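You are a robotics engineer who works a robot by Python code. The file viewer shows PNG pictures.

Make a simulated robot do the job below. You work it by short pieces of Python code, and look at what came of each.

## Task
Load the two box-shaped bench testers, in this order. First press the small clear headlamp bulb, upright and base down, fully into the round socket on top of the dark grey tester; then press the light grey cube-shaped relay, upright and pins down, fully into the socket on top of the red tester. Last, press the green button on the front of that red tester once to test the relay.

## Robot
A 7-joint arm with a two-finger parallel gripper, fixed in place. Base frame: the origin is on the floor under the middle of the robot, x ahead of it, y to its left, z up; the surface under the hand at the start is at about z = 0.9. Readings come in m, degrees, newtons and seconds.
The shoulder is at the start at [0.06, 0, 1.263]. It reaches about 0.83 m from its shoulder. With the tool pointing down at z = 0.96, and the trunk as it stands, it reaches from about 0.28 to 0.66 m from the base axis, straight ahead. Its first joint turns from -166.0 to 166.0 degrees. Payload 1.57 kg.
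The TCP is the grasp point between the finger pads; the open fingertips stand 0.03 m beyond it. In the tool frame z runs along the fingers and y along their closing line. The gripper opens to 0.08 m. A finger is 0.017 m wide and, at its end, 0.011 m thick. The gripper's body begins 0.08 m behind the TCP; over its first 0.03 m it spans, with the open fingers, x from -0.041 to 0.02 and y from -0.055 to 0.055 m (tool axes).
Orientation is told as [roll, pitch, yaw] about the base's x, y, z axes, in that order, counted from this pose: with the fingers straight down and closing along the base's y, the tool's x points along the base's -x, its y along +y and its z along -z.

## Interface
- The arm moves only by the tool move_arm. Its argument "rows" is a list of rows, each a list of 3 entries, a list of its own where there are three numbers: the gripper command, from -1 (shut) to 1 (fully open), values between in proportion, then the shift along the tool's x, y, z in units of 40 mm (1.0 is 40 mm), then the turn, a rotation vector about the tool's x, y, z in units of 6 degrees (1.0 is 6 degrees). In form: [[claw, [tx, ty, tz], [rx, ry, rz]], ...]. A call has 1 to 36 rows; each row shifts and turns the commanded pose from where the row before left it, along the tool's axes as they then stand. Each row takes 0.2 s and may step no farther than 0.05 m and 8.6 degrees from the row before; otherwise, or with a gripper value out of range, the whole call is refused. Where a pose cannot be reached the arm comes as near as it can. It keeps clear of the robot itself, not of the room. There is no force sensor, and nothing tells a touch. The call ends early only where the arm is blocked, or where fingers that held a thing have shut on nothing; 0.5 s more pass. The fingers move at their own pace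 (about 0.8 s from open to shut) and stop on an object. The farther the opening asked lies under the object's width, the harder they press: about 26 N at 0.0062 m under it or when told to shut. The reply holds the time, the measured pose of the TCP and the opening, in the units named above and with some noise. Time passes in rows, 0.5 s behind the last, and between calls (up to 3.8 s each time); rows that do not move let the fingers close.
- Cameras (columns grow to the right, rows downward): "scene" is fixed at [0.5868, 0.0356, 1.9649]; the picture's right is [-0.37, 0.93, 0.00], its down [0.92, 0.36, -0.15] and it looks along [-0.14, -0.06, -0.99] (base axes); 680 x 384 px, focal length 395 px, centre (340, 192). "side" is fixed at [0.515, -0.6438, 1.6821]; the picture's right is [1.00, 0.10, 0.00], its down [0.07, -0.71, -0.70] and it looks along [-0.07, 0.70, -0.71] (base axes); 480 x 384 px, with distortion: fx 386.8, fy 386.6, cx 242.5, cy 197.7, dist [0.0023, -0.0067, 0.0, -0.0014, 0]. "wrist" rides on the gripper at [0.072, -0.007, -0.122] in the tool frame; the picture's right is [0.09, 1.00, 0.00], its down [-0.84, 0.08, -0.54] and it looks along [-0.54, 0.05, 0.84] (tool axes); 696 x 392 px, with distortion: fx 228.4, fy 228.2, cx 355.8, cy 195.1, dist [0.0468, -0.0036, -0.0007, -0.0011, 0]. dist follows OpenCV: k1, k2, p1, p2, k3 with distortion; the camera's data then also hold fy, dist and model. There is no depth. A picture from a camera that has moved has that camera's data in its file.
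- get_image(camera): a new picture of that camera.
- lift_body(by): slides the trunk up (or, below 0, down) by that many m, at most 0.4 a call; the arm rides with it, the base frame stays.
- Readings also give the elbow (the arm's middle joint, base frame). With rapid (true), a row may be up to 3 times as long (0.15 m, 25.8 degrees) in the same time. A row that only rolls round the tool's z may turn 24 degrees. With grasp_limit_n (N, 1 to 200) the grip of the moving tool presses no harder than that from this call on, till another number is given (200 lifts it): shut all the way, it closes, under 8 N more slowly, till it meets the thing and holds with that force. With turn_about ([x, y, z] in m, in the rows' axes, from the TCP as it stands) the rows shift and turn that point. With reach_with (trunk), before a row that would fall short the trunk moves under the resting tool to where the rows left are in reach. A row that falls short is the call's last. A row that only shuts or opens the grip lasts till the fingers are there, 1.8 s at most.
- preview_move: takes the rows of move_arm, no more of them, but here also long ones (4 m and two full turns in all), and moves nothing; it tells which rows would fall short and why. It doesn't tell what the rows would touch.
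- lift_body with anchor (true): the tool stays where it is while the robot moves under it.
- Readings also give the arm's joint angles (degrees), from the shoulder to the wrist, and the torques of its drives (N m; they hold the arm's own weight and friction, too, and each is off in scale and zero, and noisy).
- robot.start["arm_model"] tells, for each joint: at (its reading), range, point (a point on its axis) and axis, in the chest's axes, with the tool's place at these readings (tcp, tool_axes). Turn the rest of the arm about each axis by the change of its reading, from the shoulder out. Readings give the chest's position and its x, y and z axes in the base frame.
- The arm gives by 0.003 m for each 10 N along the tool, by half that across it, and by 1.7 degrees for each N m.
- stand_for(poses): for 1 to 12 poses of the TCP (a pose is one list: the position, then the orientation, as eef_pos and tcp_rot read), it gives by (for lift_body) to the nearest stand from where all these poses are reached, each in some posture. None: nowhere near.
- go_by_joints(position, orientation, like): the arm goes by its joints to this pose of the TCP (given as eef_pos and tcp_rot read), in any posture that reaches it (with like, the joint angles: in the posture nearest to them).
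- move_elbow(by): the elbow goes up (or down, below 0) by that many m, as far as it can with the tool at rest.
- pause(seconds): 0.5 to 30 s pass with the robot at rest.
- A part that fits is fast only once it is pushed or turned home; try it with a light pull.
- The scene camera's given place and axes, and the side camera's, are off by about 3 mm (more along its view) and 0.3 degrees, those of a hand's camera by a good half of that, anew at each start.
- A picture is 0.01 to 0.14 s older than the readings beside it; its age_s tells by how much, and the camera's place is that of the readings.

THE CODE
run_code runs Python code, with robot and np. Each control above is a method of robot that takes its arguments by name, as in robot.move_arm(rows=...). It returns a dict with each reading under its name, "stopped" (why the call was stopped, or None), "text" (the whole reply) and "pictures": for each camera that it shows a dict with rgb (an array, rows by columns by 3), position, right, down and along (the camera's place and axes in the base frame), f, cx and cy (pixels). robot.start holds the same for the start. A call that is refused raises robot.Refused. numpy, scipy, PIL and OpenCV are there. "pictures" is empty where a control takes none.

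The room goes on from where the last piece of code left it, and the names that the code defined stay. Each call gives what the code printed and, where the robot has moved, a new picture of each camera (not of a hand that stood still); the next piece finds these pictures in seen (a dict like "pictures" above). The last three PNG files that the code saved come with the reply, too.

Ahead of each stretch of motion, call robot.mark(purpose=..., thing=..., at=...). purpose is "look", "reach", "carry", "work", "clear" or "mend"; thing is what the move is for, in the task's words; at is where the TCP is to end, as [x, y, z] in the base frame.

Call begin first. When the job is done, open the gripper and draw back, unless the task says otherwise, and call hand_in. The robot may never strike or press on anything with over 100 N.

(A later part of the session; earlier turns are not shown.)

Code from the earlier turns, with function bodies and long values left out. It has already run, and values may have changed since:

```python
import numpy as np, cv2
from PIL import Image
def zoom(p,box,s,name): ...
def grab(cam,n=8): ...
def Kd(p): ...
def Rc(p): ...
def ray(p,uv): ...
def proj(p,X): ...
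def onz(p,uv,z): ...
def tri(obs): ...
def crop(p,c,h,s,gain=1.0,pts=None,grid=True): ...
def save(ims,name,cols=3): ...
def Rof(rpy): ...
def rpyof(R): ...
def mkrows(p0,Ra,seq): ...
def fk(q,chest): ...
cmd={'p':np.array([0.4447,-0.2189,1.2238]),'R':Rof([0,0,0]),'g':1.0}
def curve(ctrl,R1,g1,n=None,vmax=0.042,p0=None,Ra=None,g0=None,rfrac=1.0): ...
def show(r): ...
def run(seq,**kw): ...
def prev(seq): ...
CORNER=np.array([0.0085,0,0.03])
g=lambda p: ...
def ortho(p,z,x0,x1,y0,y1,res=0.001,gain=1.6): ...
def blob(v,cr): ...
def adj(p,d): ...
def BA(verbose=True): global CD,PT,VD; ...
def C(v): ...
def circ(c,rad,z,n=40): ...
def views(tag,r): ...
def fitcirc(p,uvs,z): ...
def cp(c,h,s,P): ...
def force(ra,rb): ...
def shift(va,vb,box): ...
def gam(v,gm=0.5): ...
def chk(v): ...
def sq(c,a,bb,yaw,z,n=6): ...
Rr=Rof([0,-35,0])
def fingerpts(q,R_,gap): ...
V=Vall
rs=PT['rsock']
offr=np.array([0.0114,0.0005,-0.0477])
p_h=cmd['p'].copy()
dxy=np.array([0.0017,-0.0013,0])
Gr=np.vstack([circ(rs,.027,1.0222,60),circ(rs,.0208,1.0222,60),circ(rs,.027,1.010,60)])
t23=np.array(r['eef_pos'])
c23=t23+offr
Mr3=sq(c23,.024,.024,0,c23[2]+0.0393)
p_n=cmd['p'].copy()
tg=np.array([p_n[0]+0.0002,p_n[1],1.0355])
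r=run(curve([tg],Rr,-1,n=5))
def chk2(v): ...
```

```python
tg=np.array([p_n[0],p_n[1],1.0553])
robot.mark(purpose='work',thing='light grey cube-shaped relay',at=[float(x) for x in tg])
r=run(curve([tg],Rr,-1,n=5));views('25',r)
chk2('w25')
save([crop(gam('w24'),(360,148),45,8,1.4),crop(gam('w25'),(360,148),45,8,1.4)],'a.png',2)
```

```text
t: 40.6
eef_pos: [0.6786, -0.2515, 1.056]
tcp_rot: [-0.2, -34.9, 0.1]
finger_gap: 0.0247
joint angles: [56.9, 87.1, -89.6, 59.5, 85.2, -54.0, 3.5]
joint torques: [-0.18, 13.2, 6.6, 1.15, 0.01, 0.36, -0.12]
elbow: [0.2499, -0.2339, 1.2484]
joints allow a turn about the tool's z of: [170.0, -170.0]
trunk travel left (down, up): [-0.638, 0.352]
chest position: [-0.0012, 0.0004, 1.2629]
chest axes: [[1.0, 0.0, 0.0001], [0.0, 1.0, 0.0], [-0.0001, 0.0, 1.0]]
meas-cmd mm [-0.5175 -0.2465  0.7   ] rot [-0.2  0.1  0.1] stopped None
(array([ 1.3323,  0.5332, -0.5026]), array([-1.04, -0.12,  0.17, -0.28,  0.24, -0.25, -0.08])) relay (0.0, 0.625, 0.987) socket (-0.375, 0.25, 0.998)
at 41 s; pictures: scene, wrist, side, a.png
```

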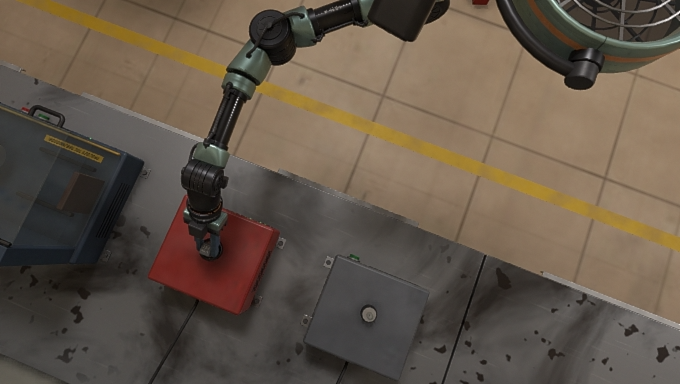

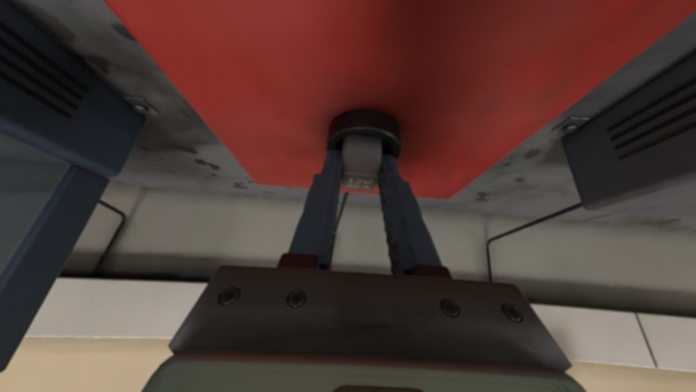

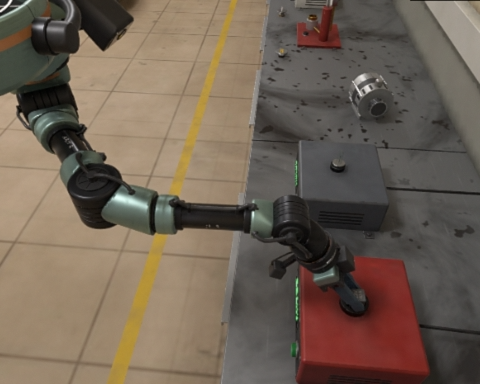

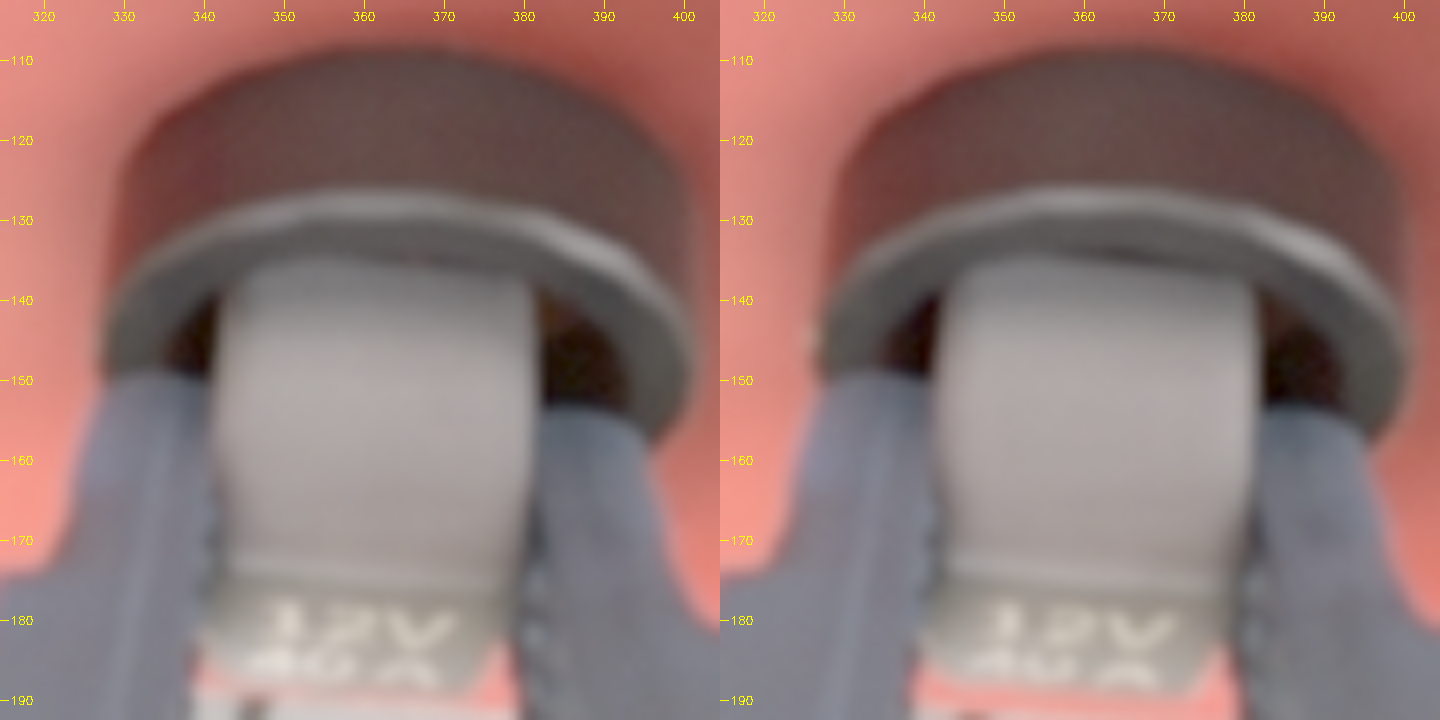

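```python
tg=cmd['p']+[0,0,0.0013]
robot.mark(purpose='work',thing='light grey cube-shaped relay',at=[float(x) for x in tg])
r=run(curve([tg],Rr,-1,n=2));views('26',r)
chk2('w26')
save([crop(gam('w25'),(360,148),45,8,1.4),crop(gam('w26'),(360,148),45,8,1.4)],'a.png',2)
```

```text
t: 41.1
eef_pos: [0.6794, -0.2495, 1.057]
tcp_rot: [-0.1, -35.0, -0.2]
finger_gap: 0.0247
joint angles: [56.8, 87.2, -89.6, 59.6, 85.1, -54.1, 3.7]
joint torques: [0.25, 14.16, 6.19, 1.3, -0.18, 0.45, -0.08]
elbow: [0.2469, -0.2341, 1.2456]
joints allow a turn about the tool's z of: [170.0, -170.0]
trunk travel left (down, up): [-0.638, 0.352]
chest position: [-0.001, 0.0004, 1.263]
chest axes: [[1.0, 0.0, -0.0001], [0.0, 1.0, 0.0], [0.0001, 0.0, 1.0]]
meas-cmd mm [0.2825 1.7535 0.4   ] rot [-0.1  0.  -0.2] stopped None
(array([0.0186, 0.2747, 0.7551]), array([-0.61,  0.84, -0.24, -0.13,  0.05, -0.16, -0.04])) relay (0.0, 0.625, 0.986) socket (-1.625, -1.375, 0.991)
at 41 s; pictures: scene, wrist, side, a.png
```

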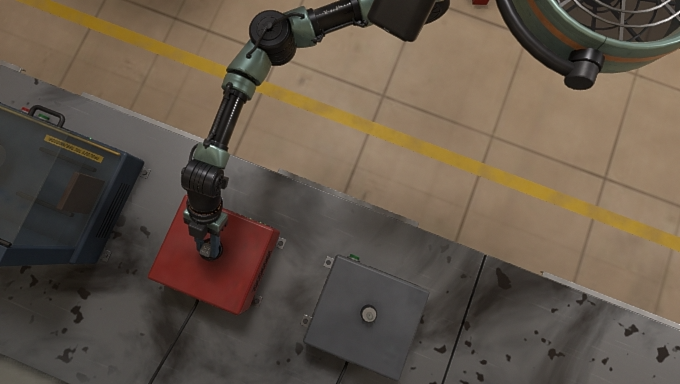

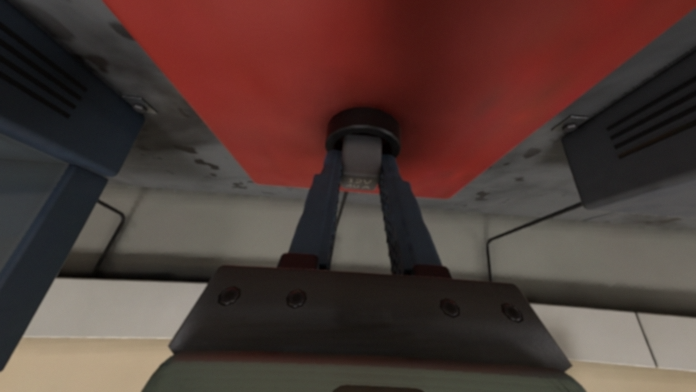

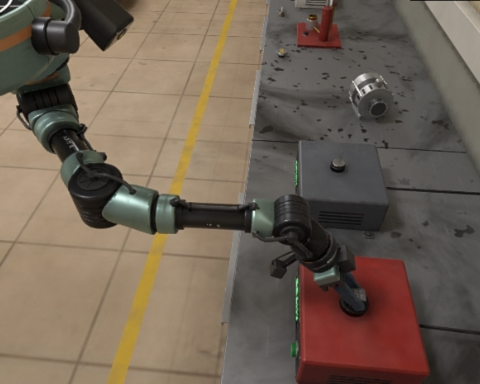

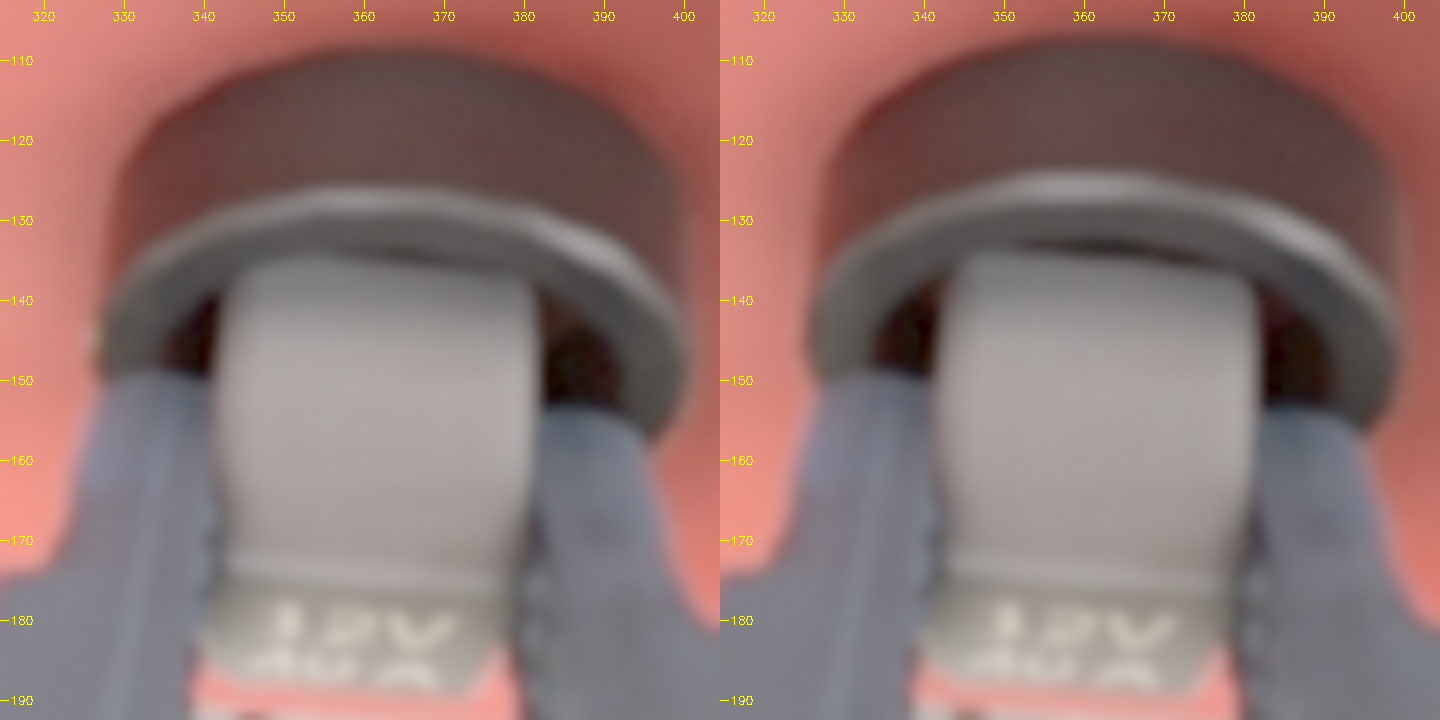

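```python
top=cmd['p']+[0,0,0.018]
tg=np.array([p_n[0]+0.0002,p_n[1]+0.0006,1.034])
robot.mark(purpose='work',thing='light grey cube-shaped relay',at=[float(tg[0]),float(tg[1]),1.0545])
r=run(curve([top],Rr,-1,n=3)+curve([tg],Rr,-1,n=8,p0=top));views('27',r)
chk2('w27')
save([crop(gam('w24'),(360,148),45,8,1.4),crop(gam('w27'),(360,148),45,8,1.4)],'a.png',2)
```

```text
t: 43.7
eef_pos: [0.6781, -0.2521, 1.0541]
tcp_rot: [-0.4, -36.9, 0.0]
finger_gap: 0.0247
joint angles: [57.5, 85.4, -88.6, 60.4, 82.6, -52.4, 4.0]
joint torques: [-0.68, -3.23, -4.34, 0.39, 0.2, -3.04, -0.13]
elbow: [0.2458, -0.2339, 1.2413]
joints allow a turn about the tool's z of: [170.0, -170.0]
trunk travel left (down, up): [-0.638, 0.352]
chest position: [-0.0027, 0.0009, 1.2626]
chest axes: [[1.0, 0.0, 0.0036], [0.0, 1.0, -0.0011], [-0.0036, 0.0011, 1.0]]
meas-cmd mm [-1.2175 -1.4465 20.1   ] rot [-0.4 -1.9  0. ] stopped None
(array([  4.8527,   0.3967, -30.5294]), array([ -1.54, -16.55, -10.77,  -1.04,   0.43,  -3.65,  -0.09])) relay (-0.25, 2.0, 0.965) socket (-0.125, 1.25, 0.988)
at 44 s; pictures: scene, wrist, side, a.png
```

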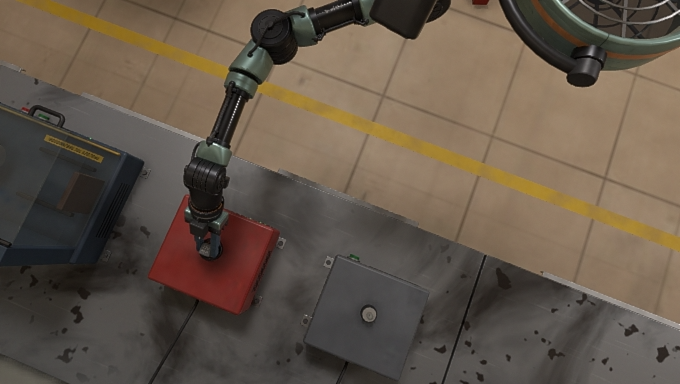

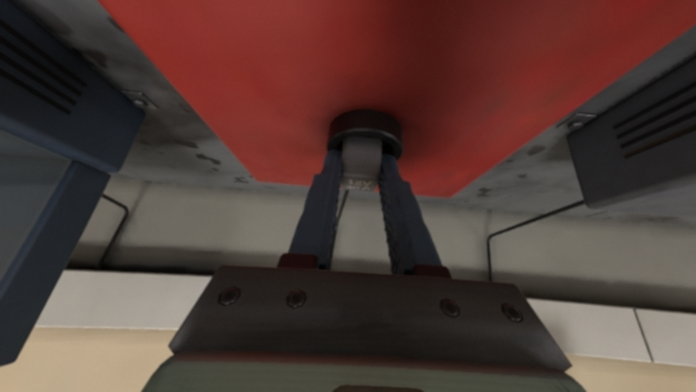

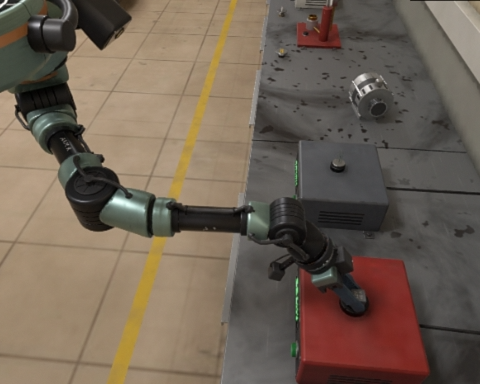

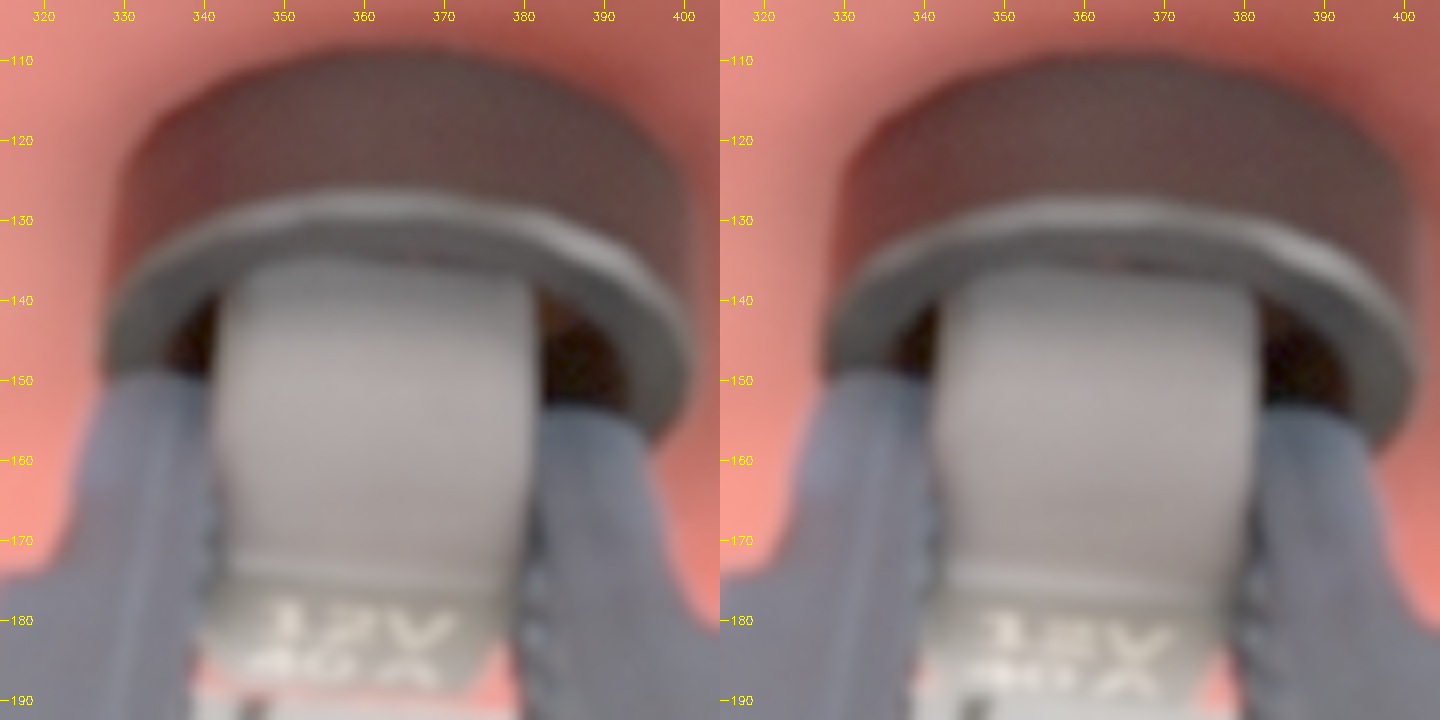

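```python
nz=np.array([p_n[0],p_n[1],1.0538])
robot.mark(purpose='clear',thing='light grey cube-shaped relay',at=[float(x) for x in nz+[-0.001,0,0.003]])
r=run(curve([nz],Rr,-1,n=4)+[(-0.2,nz+[0,0,0.0001],Rr),(0.0,nz+[0,0,0.0002],Rr),(0.1,nz+[0,0,0.0006],Rr),(0.1,nz+[-0.001,0,0.003],Rr)]);views('28',r)
chk2('w28')
save([crop(gam('w27'),(360,148),45,8,1.4),crop(gam('w28'),(360,148),45,8,1.4)],'a.png',2)
bt=PT['rbtn'];Rp=Rof([0,-50,0]);LEAD=np.array([-0.0085,0,0.03])
touch=bt-Rp@LEAD;prep=touch+[-0.02,0,0]
seq=curve([cmd['p']+[-0.05,0,0.065],[0.51,-0.315,1.10],prep+[-0.022,0,0.02],prep],Rp,0.1,vmax=0.034)
gl=[0.1,0.1,0.1,0.1,-0.15,-0.45,-0.75]
seq=[(gl[i] if i<len(gl) else -1,q,R_) for i,(g_,q,R_) in enumerate(seq)]
for g_,q,R_ in seq: print(g_,(q+R_@CORNER).round(3),(q+R_@LEAD).round(3),(q+R_@[.072,0,-.122]).round(3))
prev(seq+[(-1,touch+[0.01,0,0],Rp)])
```

```text
t: 50.7
eef_pos: [0.6789, -0.2508, 1.0545]
tcp_rot: [0.2, -34.9, -0.3]
finger_gap: 0.0366
joint angles: [56.9, 87.0, -89.6, 59.6, 85.3, -54.0, 3.6]
joint torques: [2.6, 15.91, 7.21, 0.13, -0.66, 0.42, -0.07]
elbow: [0.2472, -0.2347, 1.2487]
joints allow a turn about the tool's z of: [170.0, -170.0]
trunk travel left (down, up): [-0.638, 0.352]
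chest position: [-0.0004, -0.0002, 1.2634]
chest axes: [[1.0, 0.0, -0.0006], [0.0, 1.0, -0.0002], [0.0006, 0.0002, 1.0]]
meas-cmd mm [ 0.7825  0.4535 -2.3   ] rot [ 0.2  0.1 -0.3] stopped None
(array([-2.1478, -2.3396,  4.0092]), array([ 1.74,  2.59,  0.78, -1.3 , -0.43, -0.19, -0.03])) relay (-2.875, 1.625, 0.97) socket (-3.25, 0.625, 0.995)
0.1 [ 0.684 -0.251  1.033] [ 0.698 -0.251  1.043] [ 0.544 -0.251  1.12 ]
0.1 [ 0.67  -0.254  1.046] [ 0.684 -0.254  1.056] [ 0.529 -0.254  1.13 ]
0.1 [ 0.646 -0.261  1.058] [ 0.66  -0.261  1.068] [ 0.503 -0.261  1.138]
0.1 [ 0.618 -0.272  1.061] [ 0.631 -0.272  1.072] [ 0.472 -0.272  1.137]
-0.15 [ 0.591 -0.284  1.055] [ 0.604 -0.284  1.067] [ 0.443 -0.284  1.127]
-0.45 [ 0.568 -0.297  1.041] [ 0.58  -0.297  1.053] [ 0.417 -0.297  1.108]
-0.75 [ 0.55  -0.308  1.02 ] [ 0.562 -0.308  1.032] [ 0.397 -0.308  1.082]
-1 [ 0.539 -0.317  0.993] [ 0.551 -0.317  1.005] [ 0.385 -0.317  1.05 ]
-1 [ 0.537 -0.323  0.966] [ 0.548 -0.323  0.979] [ 0.381 -0.323  1.019]
-1 [ 0.543 -0.325  0.948] [ 0.554 -0.325  0.961] [ 0.386 -0.325  0.998]
-1 [ 0.547 -0.325  0.942] [ 0.558 -0.325  0.955] [ 0.39  -0.325  0.991]
every row is in reach
at 63 s; pictures: scene, wrist, side, a.png
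```

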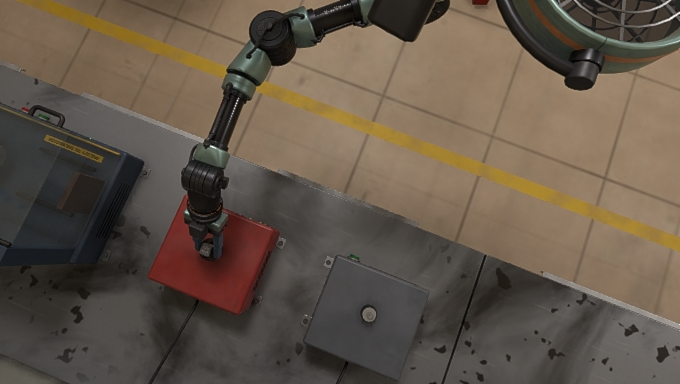

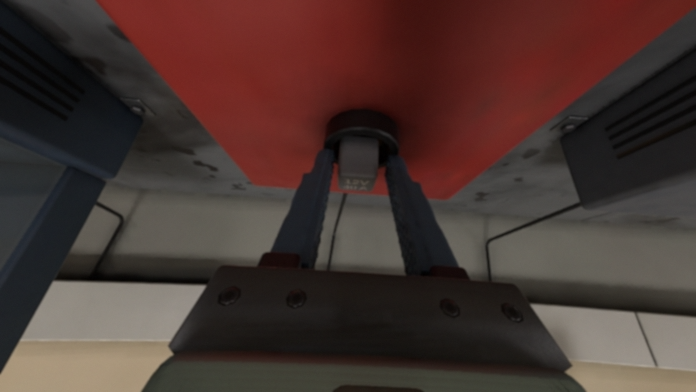

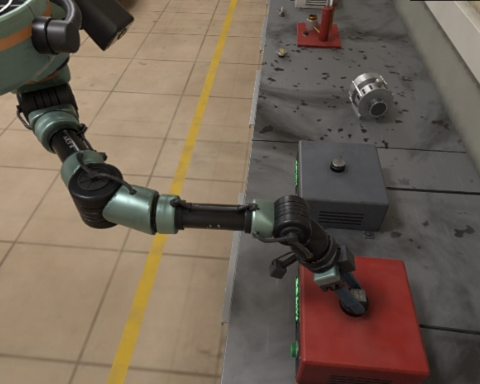

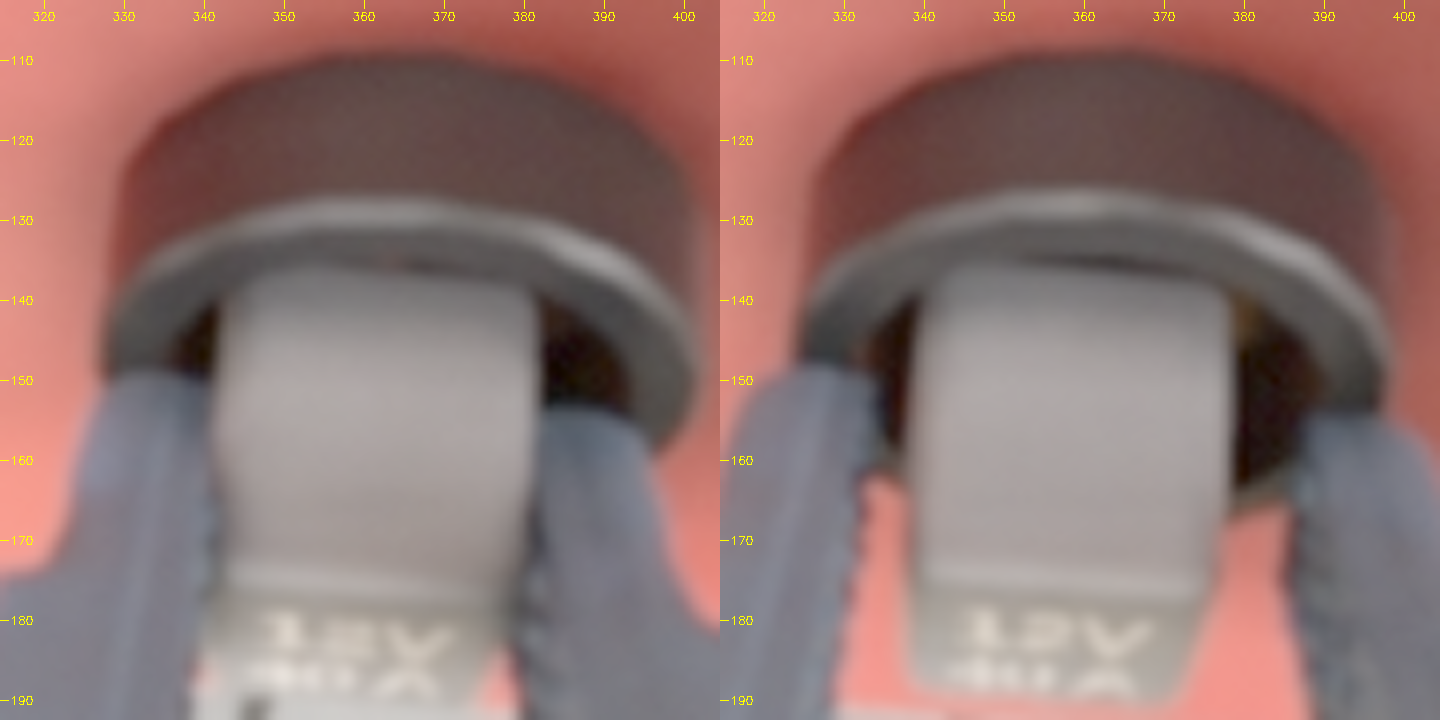

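```python
q=cmd['p'].copy()
robot.mark(purpose='mend',thing='socket on top of the red tester',at=[float(x) for x in q+[-0.003,0,0.007]])
r=run([(-0.19,q+[0,0,0.0001],Rr),(-0.19,q+[0,0,0.0003],Rr),(-0.19,q+[-0.0005,0,0.002],Rr),(-0.19,q+[-0.003,0,0.007],Rr)]);views('29',r)
chk2('w29')
save([crop(gam('w28'),(360,148),45,8,1.4),crop(gam('w29'),(360,144),45,8,1.4)],'a.png',2)
```

```text
t: 64.9
eef_pos: [0.678, -0.2514, 1.0643]
tcp_rot: [0.2, -34.9, -0.4]
finger_gap: 0.0326
joint angles: [57.3, 87.8, -89.0, 60.2, 85.5, -55.0, 3.8]
joint torques: [0.04, 13.69, 6.01, 1.0, -0.04, 0.42, -0.11]
elbow: [0.2482, -0.2349, 1.2519]
joints allow a turn about the tool's z of: [170.0, -170.0]
trunk travel left (down, up): [-0.638, 0.352]
chest position: [-0.0011, -0.0001, 1.2639]
chest axes: [[1.0, 0.0, 0.0001], [0.0, 1.0, 0.0], [-0.0001, 0.0, 1.0]]
meas-cmd mm [ 2.8825 -0.1465  0.5   ] rot [ 0.2  0.1 -0.4] stopped None
(array([ 1.1098,  0.0671, -0.3783]), array([-0.82,  0.37, -0.42, -0.43,  0.19, -0.19, -0.07])) relay (-1.0, -9.375, 0.861) socket (-0.375, -9.5, 0.981)
at 65 s; pictures: scene, wrist, side, a.png
```

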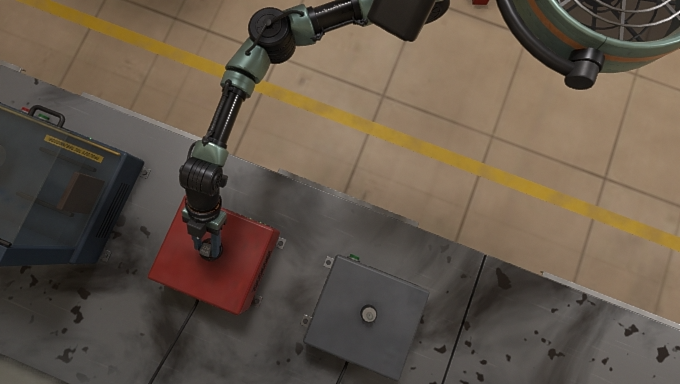

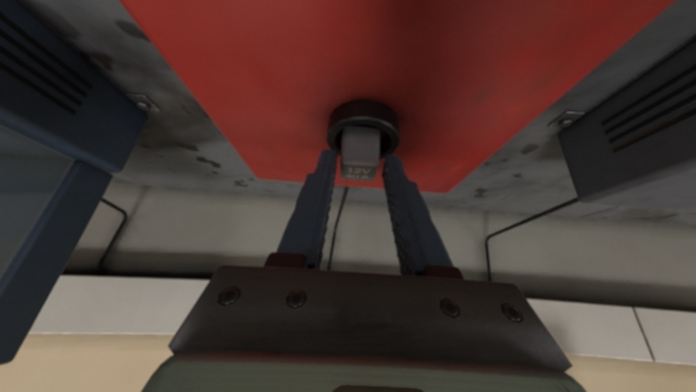

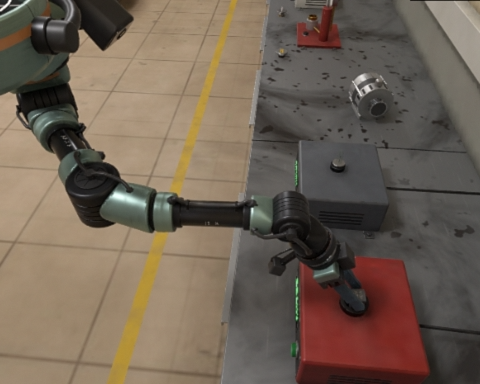

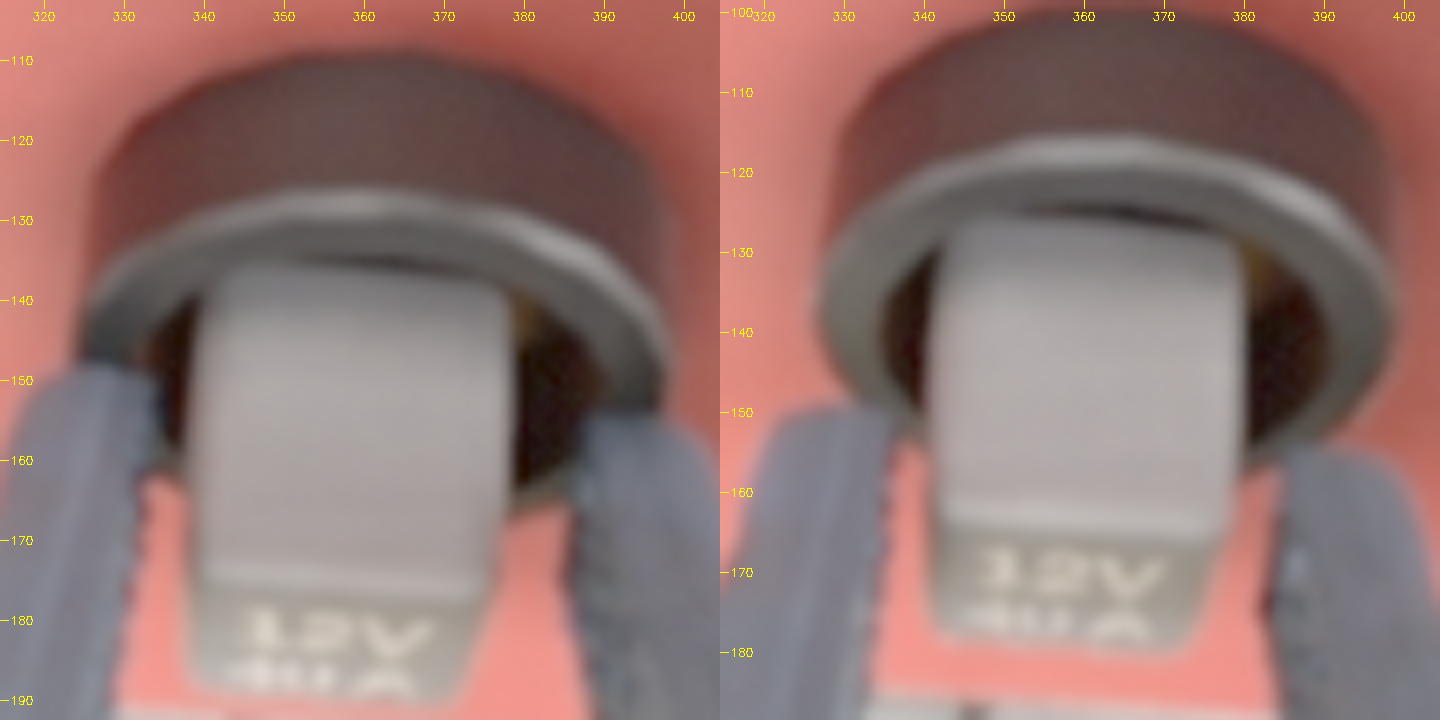

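```python
cmd['p']=cmd['p']+[0.002,0,0]
seq=curve([cmd['p']+[-0.035,0,0.048],[0.585,cmd['p'][1],1.115],[0.505,-0.322,1.07],prep+[-0.02,0,0.012],prep],Rp,-0.19,vmax=0.034)
gl=[-0.19,-0.19,-0.19,-0.35,-0.55,-0.75]
seq=[(gl[i] if i<len(gl) else -1,q,R_) for i,(g_,q,R_) in enumerate(seq)]
for g_,q,R_ in seq: print(g_,(q+R_@CORNER).round(3),(q+R_@LEAD).round(3))
ok=all((q+R_@CORNER)[2]>1.03 or (q+R_@LEAD)[0]<0.57 for g_,q,R_ in seq)
t=robot.preview_move(rows=mkrows(cmd['p'],cmd['R'],seq))['text'];print(t,ok)
if t.startswith('every') and ok:
    robot.mark(purpose='reach',thing='green button on the front of the red tester',at=[float(x) for x in touch])
    r=run(seq);views('30',r)
    a_=np.linspace(0,2*np.pi,30);B=np.vstack([bt,np.c_[np.full(30,bt[0]),bt[1]+.012*np.cos(a_),bt[2]+.012*np.sin(a_)]])
    L=np.array(r['eef_pos'])+Rof(r['tcp_rot'])@LEAD;print(L,bt)
    save([crop(C('w30'),(360,178),45,8,1.6,proj(C('w30'),np.vstack([B,L]))),crop(C('si30'),(285,347),18,20,1.6,proj(C('si30'),np.vstack([B,L])))],'a.png',2)
    save([crop(C('si30'),(354,298),24,15,1.6),crop(C('sc30'),(209,249),18,20,1.6)],'b.png',2)
```

```text
-0.19 [ 0.683 -0.251  1.04 ] [ 0.697 -0.251  1.05 ]
-0.19 [ 0.669 -0.252  1.053] [ 0.683 -0.252  1.064]
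-0.19 [ 0.645 -0.256  1.065] [ 0.658 -0.256  1.076]
-0.35 [ 0.616 -0.265  1.066] [ 0.629 -0.265  1.077]
-0.55 [ 0.589 -0.277  1.057] [ 0.602 -0.277  1.068]
-0.75 [ 0.567 -0.291  1.04 ] [ 0.579 -0.291  1.052]
-1 [ 0.55  -0.304  1.019] [ 0.562 -0.304  1.031]
-1 [ 0.539 -0.315  0.992] [ 0.55  -0.315  1.005]
-1 [ 0.537 -0.323  0.966] [ 0.548 -0.323  0.978]
-1 [ 0.542 -0.325  0.947] [ 0.553 -0.325  0.96 ]
-1 [ 0.547 -0.325  0.942] [ 0.558 -0.325  0.955]
every row is in reach True
t: 67.7
eef_pos: [0.5285, -0.325, 0.9696]
tcp_rot: [0.2, -50.1, -0.1]
finger_gap: 0.0
joint angles: [95.8, 71.6, -98.7, 90.9, 74.7, -32.0, -4.2]
joint torques: [0.07, 10.59, 7.3, 2.73, 0.01, 0.58, -0.09]
elbow: [0.0609, -0.2833, 1.1653]
joints allow a turn about the tool's z of: [200.0, -360.0]
trunk travel left (down, up): [-0.638, 0.352]
chest position: [-0.0011, -0.0001, 1.2644]
chest axes: [[1.0, 0.0, 0.0001], [0.0, 1.0, 0.0], [-0.0001, 0.0, 1.0]]
meas-cmd mm [-0.8729  0.2998  1.5907] rot [ 0.2 -0.1 -0.1] stopped None
[ 0.557  -0.3249  0.9569] [ 0.5778 -0.3253  0.9552]
at 68 s; pictures: scene, wrist, side, a.png, b.png
```

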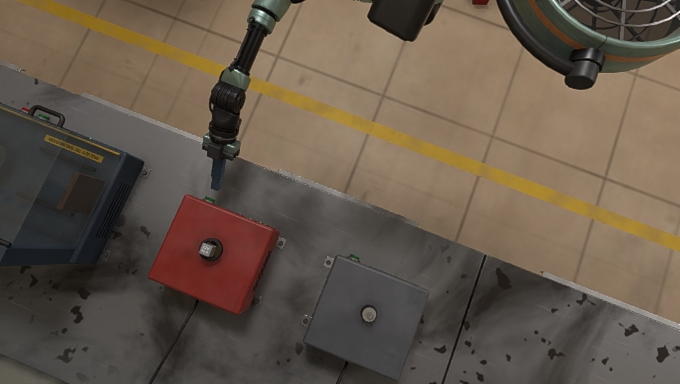

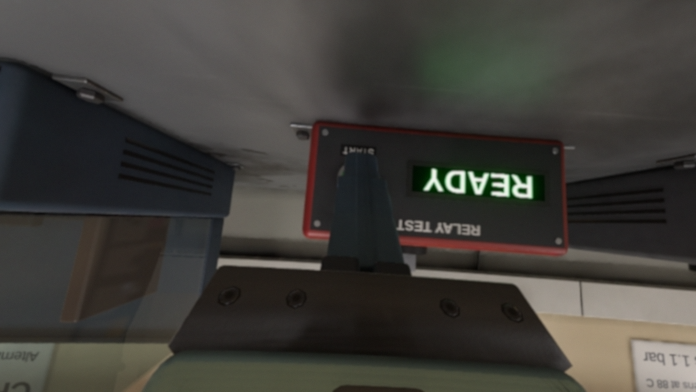

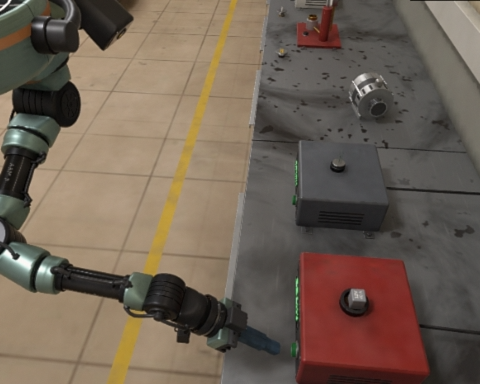

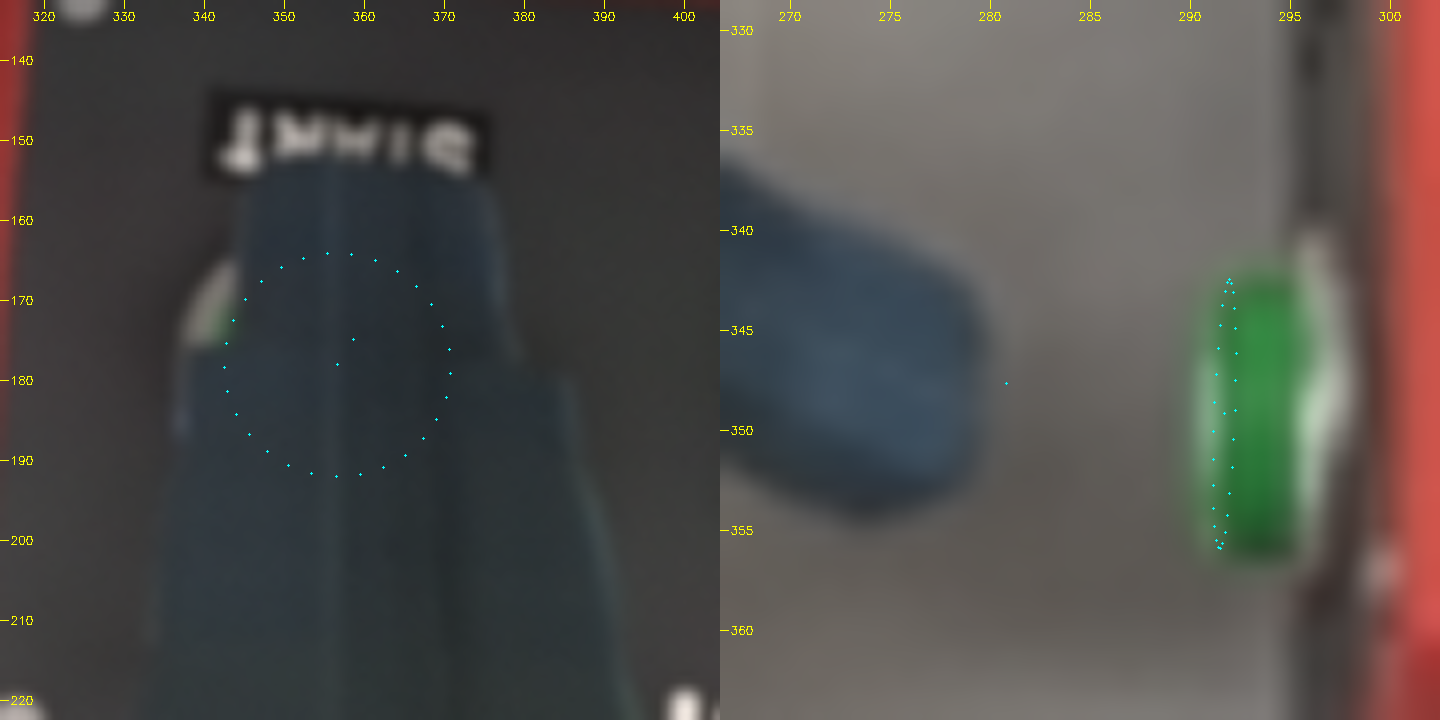

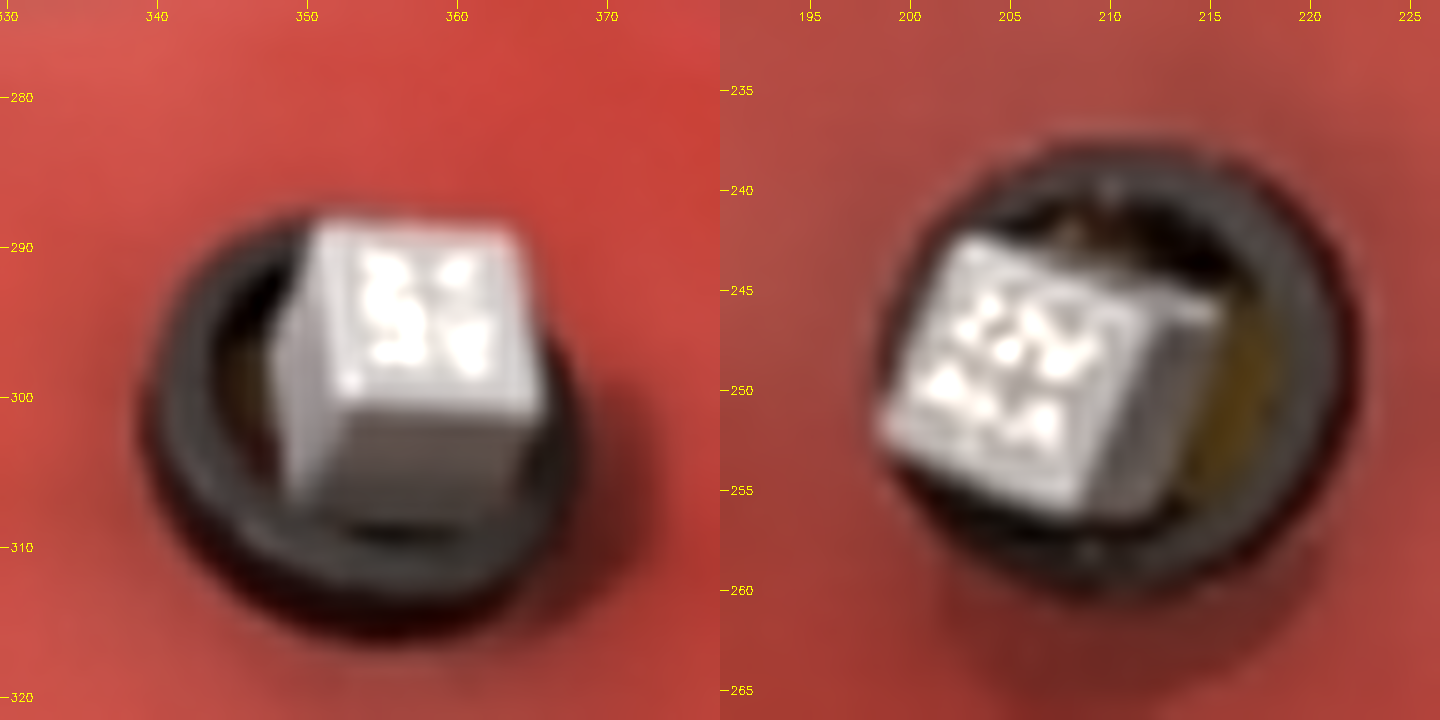

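```python
a0=tri([(C('sc0'),(280.3,193.3)),(C('si0'),(255.9,278.3))])[0]
a1=tri([(C('sc30'),(205.4,249.1)),(C('si30'),(358.1,294.7))])[0];print(a0,a1,a1[2]-a0[2])
def disp(p):
    p=adj(p,CD['wrist']);ys=np.arange(-0.140,-0.285,-0.0005);zs=np.arange(0.975,0.93,-0.0005)
    Z,Y=np.meshgrid(zs,ys,indexing='ij');uv=proj(p,np.c_[np.full(Y.size,0.5885),Y.ravel(),Z.ravel()]).astype(np.float32).reshape(*Y.shape,2)
    return cv2.remap(p['rgb'],uv[...,0],uv[...,1],cv2.INTER_CUBIC)
d0=disp(V['w30'][1])
if abs(a1[2]-a0[2]-0.110)<0.005:
    p_pre=cmd['p'].copy();tg=p_pre+[0.0295,-0.0015,-0.001]
    robot.mark(purpose='work',thing='green button on the front of the red tester',at=[float(x) for x in tg])
    r=run([(-1,p_pre+[dx,-0.0015*min(1,dx/.015),-0.001*min(1,dx/.015)],Rp) for dx in (.005,.013,.02,.025,.028,.0295)]);r_press=r
    pw=robot.get_image(camera='wrist')['pictures']['wrist'];d1=disp(pw)
    m=cv2.matchTemplate(d1,d0[10:-10,10:-10],cv2.TM_CCOEFF_NORMED).max();print('display match',m)
    save([d0,d1],'a.png',1);Image.fromarray(pw['rgb']).save('b.png')
    if m<0.8:
        back=tg+[-0.075,0.005,0.035]
        robot.mark(purpose='clear',thing='green button on the front of the red tester',at=[float(x) for x in back])
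        sq_=curve([tg+[-0.04,0,0],back],Rp,-1,n=6)
        r=run([(g_,q,R_) for g_,(_,q,R_) in zip((-1,-1,-0.5,0,0.5,1),sq_)])
```

```text
[ 0.4987 -0.1639  0.9387] [ 0.691  -0.2524  1.0482] 0.1094608340710469
t: 69.0
eef_pos: [0.5523, -0.3263, 0.9688]
tcp_rot: [0.2, -49.7, -0.2]
finger_gap: 0.0
joint angles: [90.3, 71.2, -96.8, 85.0, 75.9, -32.4, -5.3]
joint torques: [-2.67, 10.59, 8.28, 2.51, -0.26, 1.72, -0.02]
elbow: [0.0907, -0.2811, 1.1643]
joints allow a turn about the tool's z of: [200.0, -170.0]
trunk travel left (down, up): [-0.638, 0.352]
chest position: [-0.0007, 0.0011, 1.265]
chest axes: [[1.0, 0.0, 0.0011], [0.0, 1.0, -0.0001], [-0.0011, 0.0001, 1.0]]
meas-cmd mm [-6.5729  0.4998  1.7907] rot [ 0.2  0.3 -0.2] stopped None
display match 0.3891238
t: 70.6
eef_pos: [0.4834, -0.3219, 1.0022]
tcp_rot: [-0.2, -50.2, -0.2]
finger_gap: 0.0796
joint angles: [105.2, 75.4, -99.0, 102.3, 74.7, -34.6, -1.3]
joint torques: [0.54, 8.99, 7.35, 2.13, -0.04, 0.59, -0.13]
elbow: [0.0142, -0.2873, 1.182]
joints allow a turn about the tool's z of: [190.0, -360.0]
trunk travel left (down, up): [-0.638, 0.352]
chest position: [-0.0001, 0.0007, 1.2634]
chest axes: [[1.0, 0.0, 0.0], [0.0, 1.0, -0.0001], [0.0, 0.0001, 1.0]]
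meas-cmd mm [-0.4729 -0.1002  0.1907] rot [-0.2 -0.2 -0.2] stopped None
at 71 s; pictures: scene, wrist, side, a.png, b.png
```

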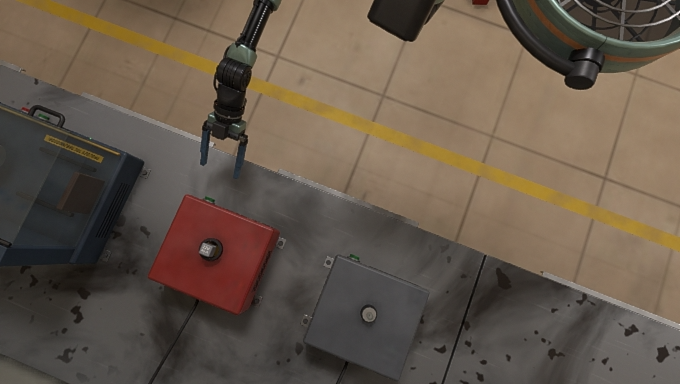

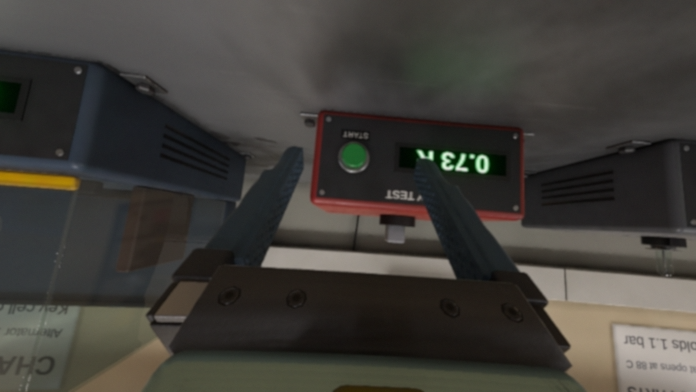

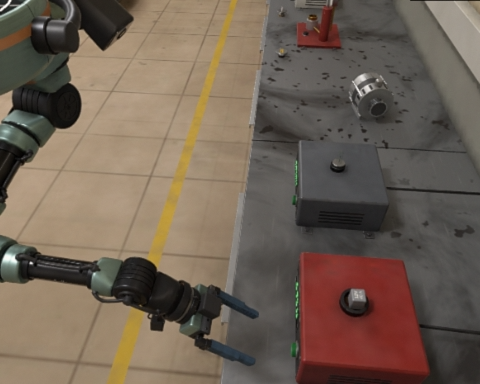

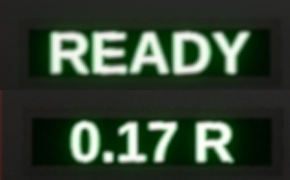

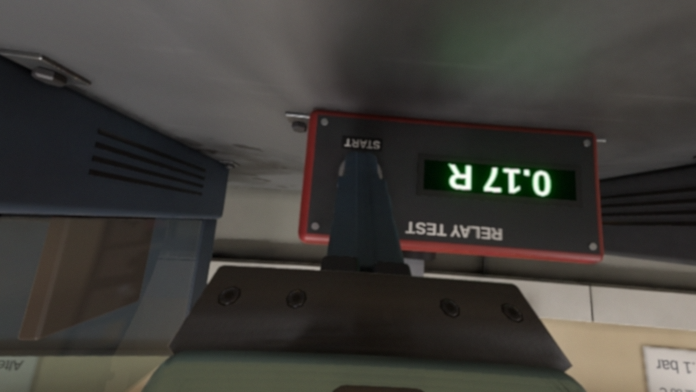

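```python
r=robot.pause(seconds=3);views('31',r)
save([disp(V['w31'][1])],'a.png',1)
save([crop(C('si31'),(354,298),24,10,1.6),crop(C('si31'),(338,160),15,16,1.6),crop(C('w31'),(398,228),24,10,1.8)[::-1,::-1],
crop(C('sc31'),(209,249),15,16,1.6),crop(C('sc31'),(368,314),15,16,1.6),crop(C('w31'),(664,254),30,8,1.8)[::-1,::-1]],'b.png',3)
```

```text
at 74 s; pictures: scene, wrist, side, a.png, b.png
```

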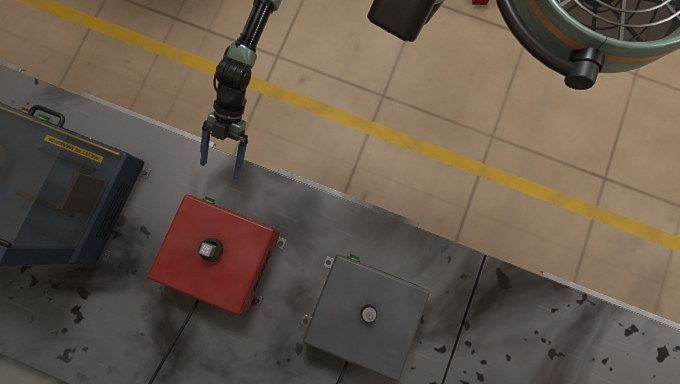

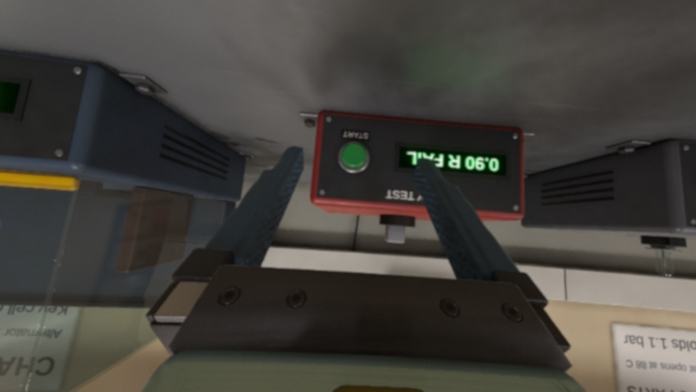

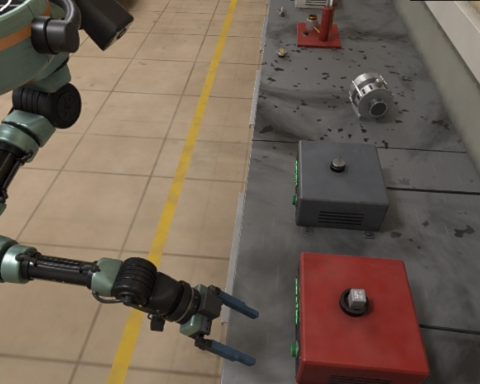

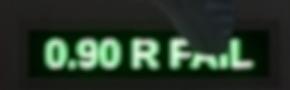

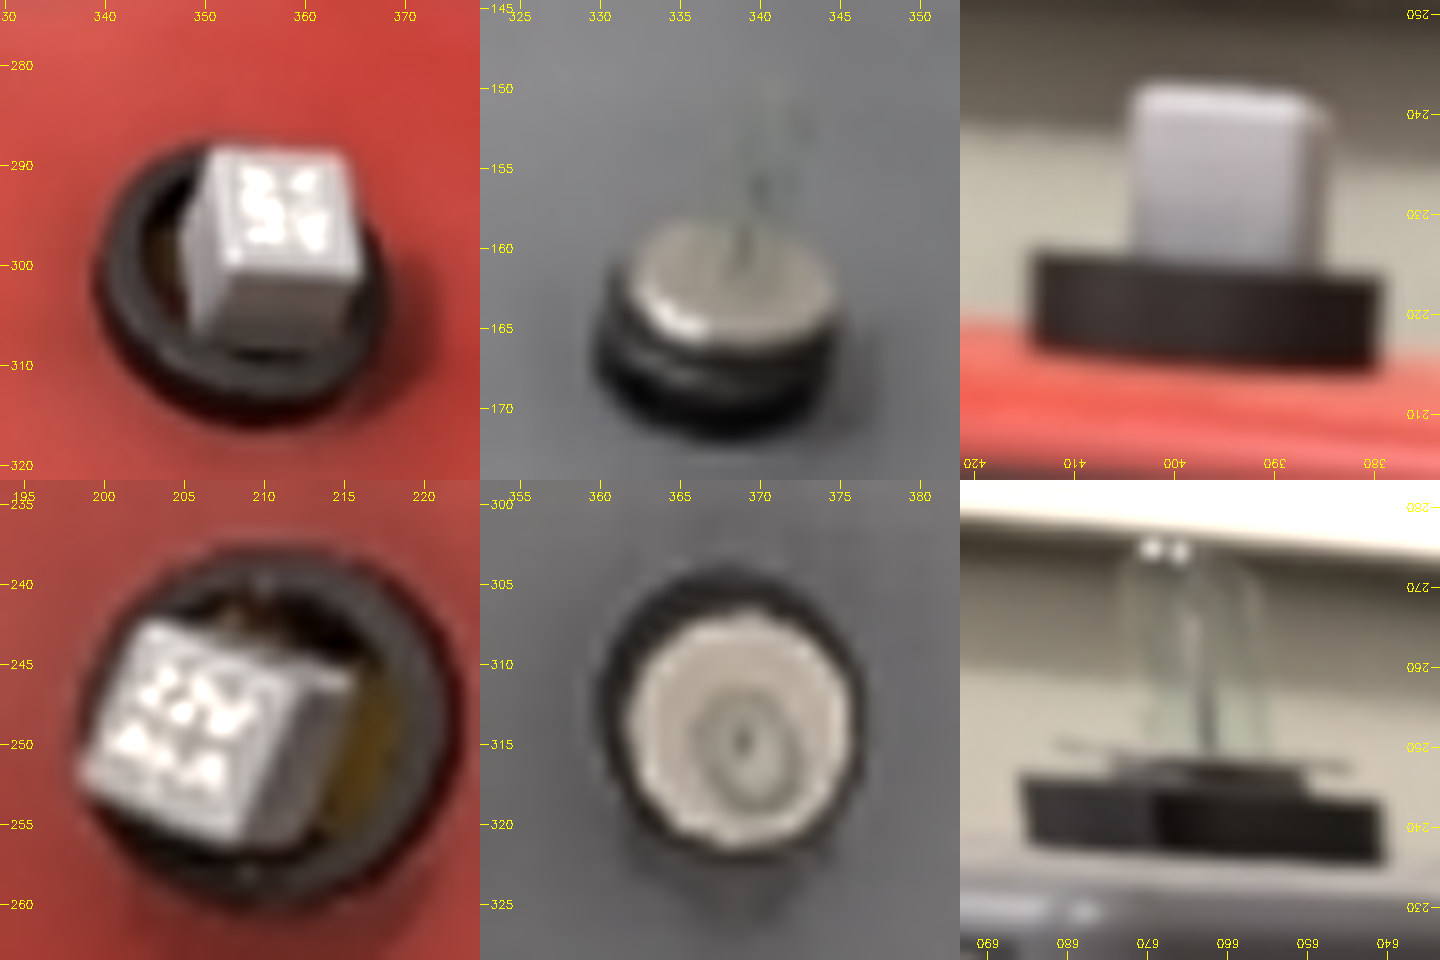

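Request:
hand_in()

```text
Handed in.
```

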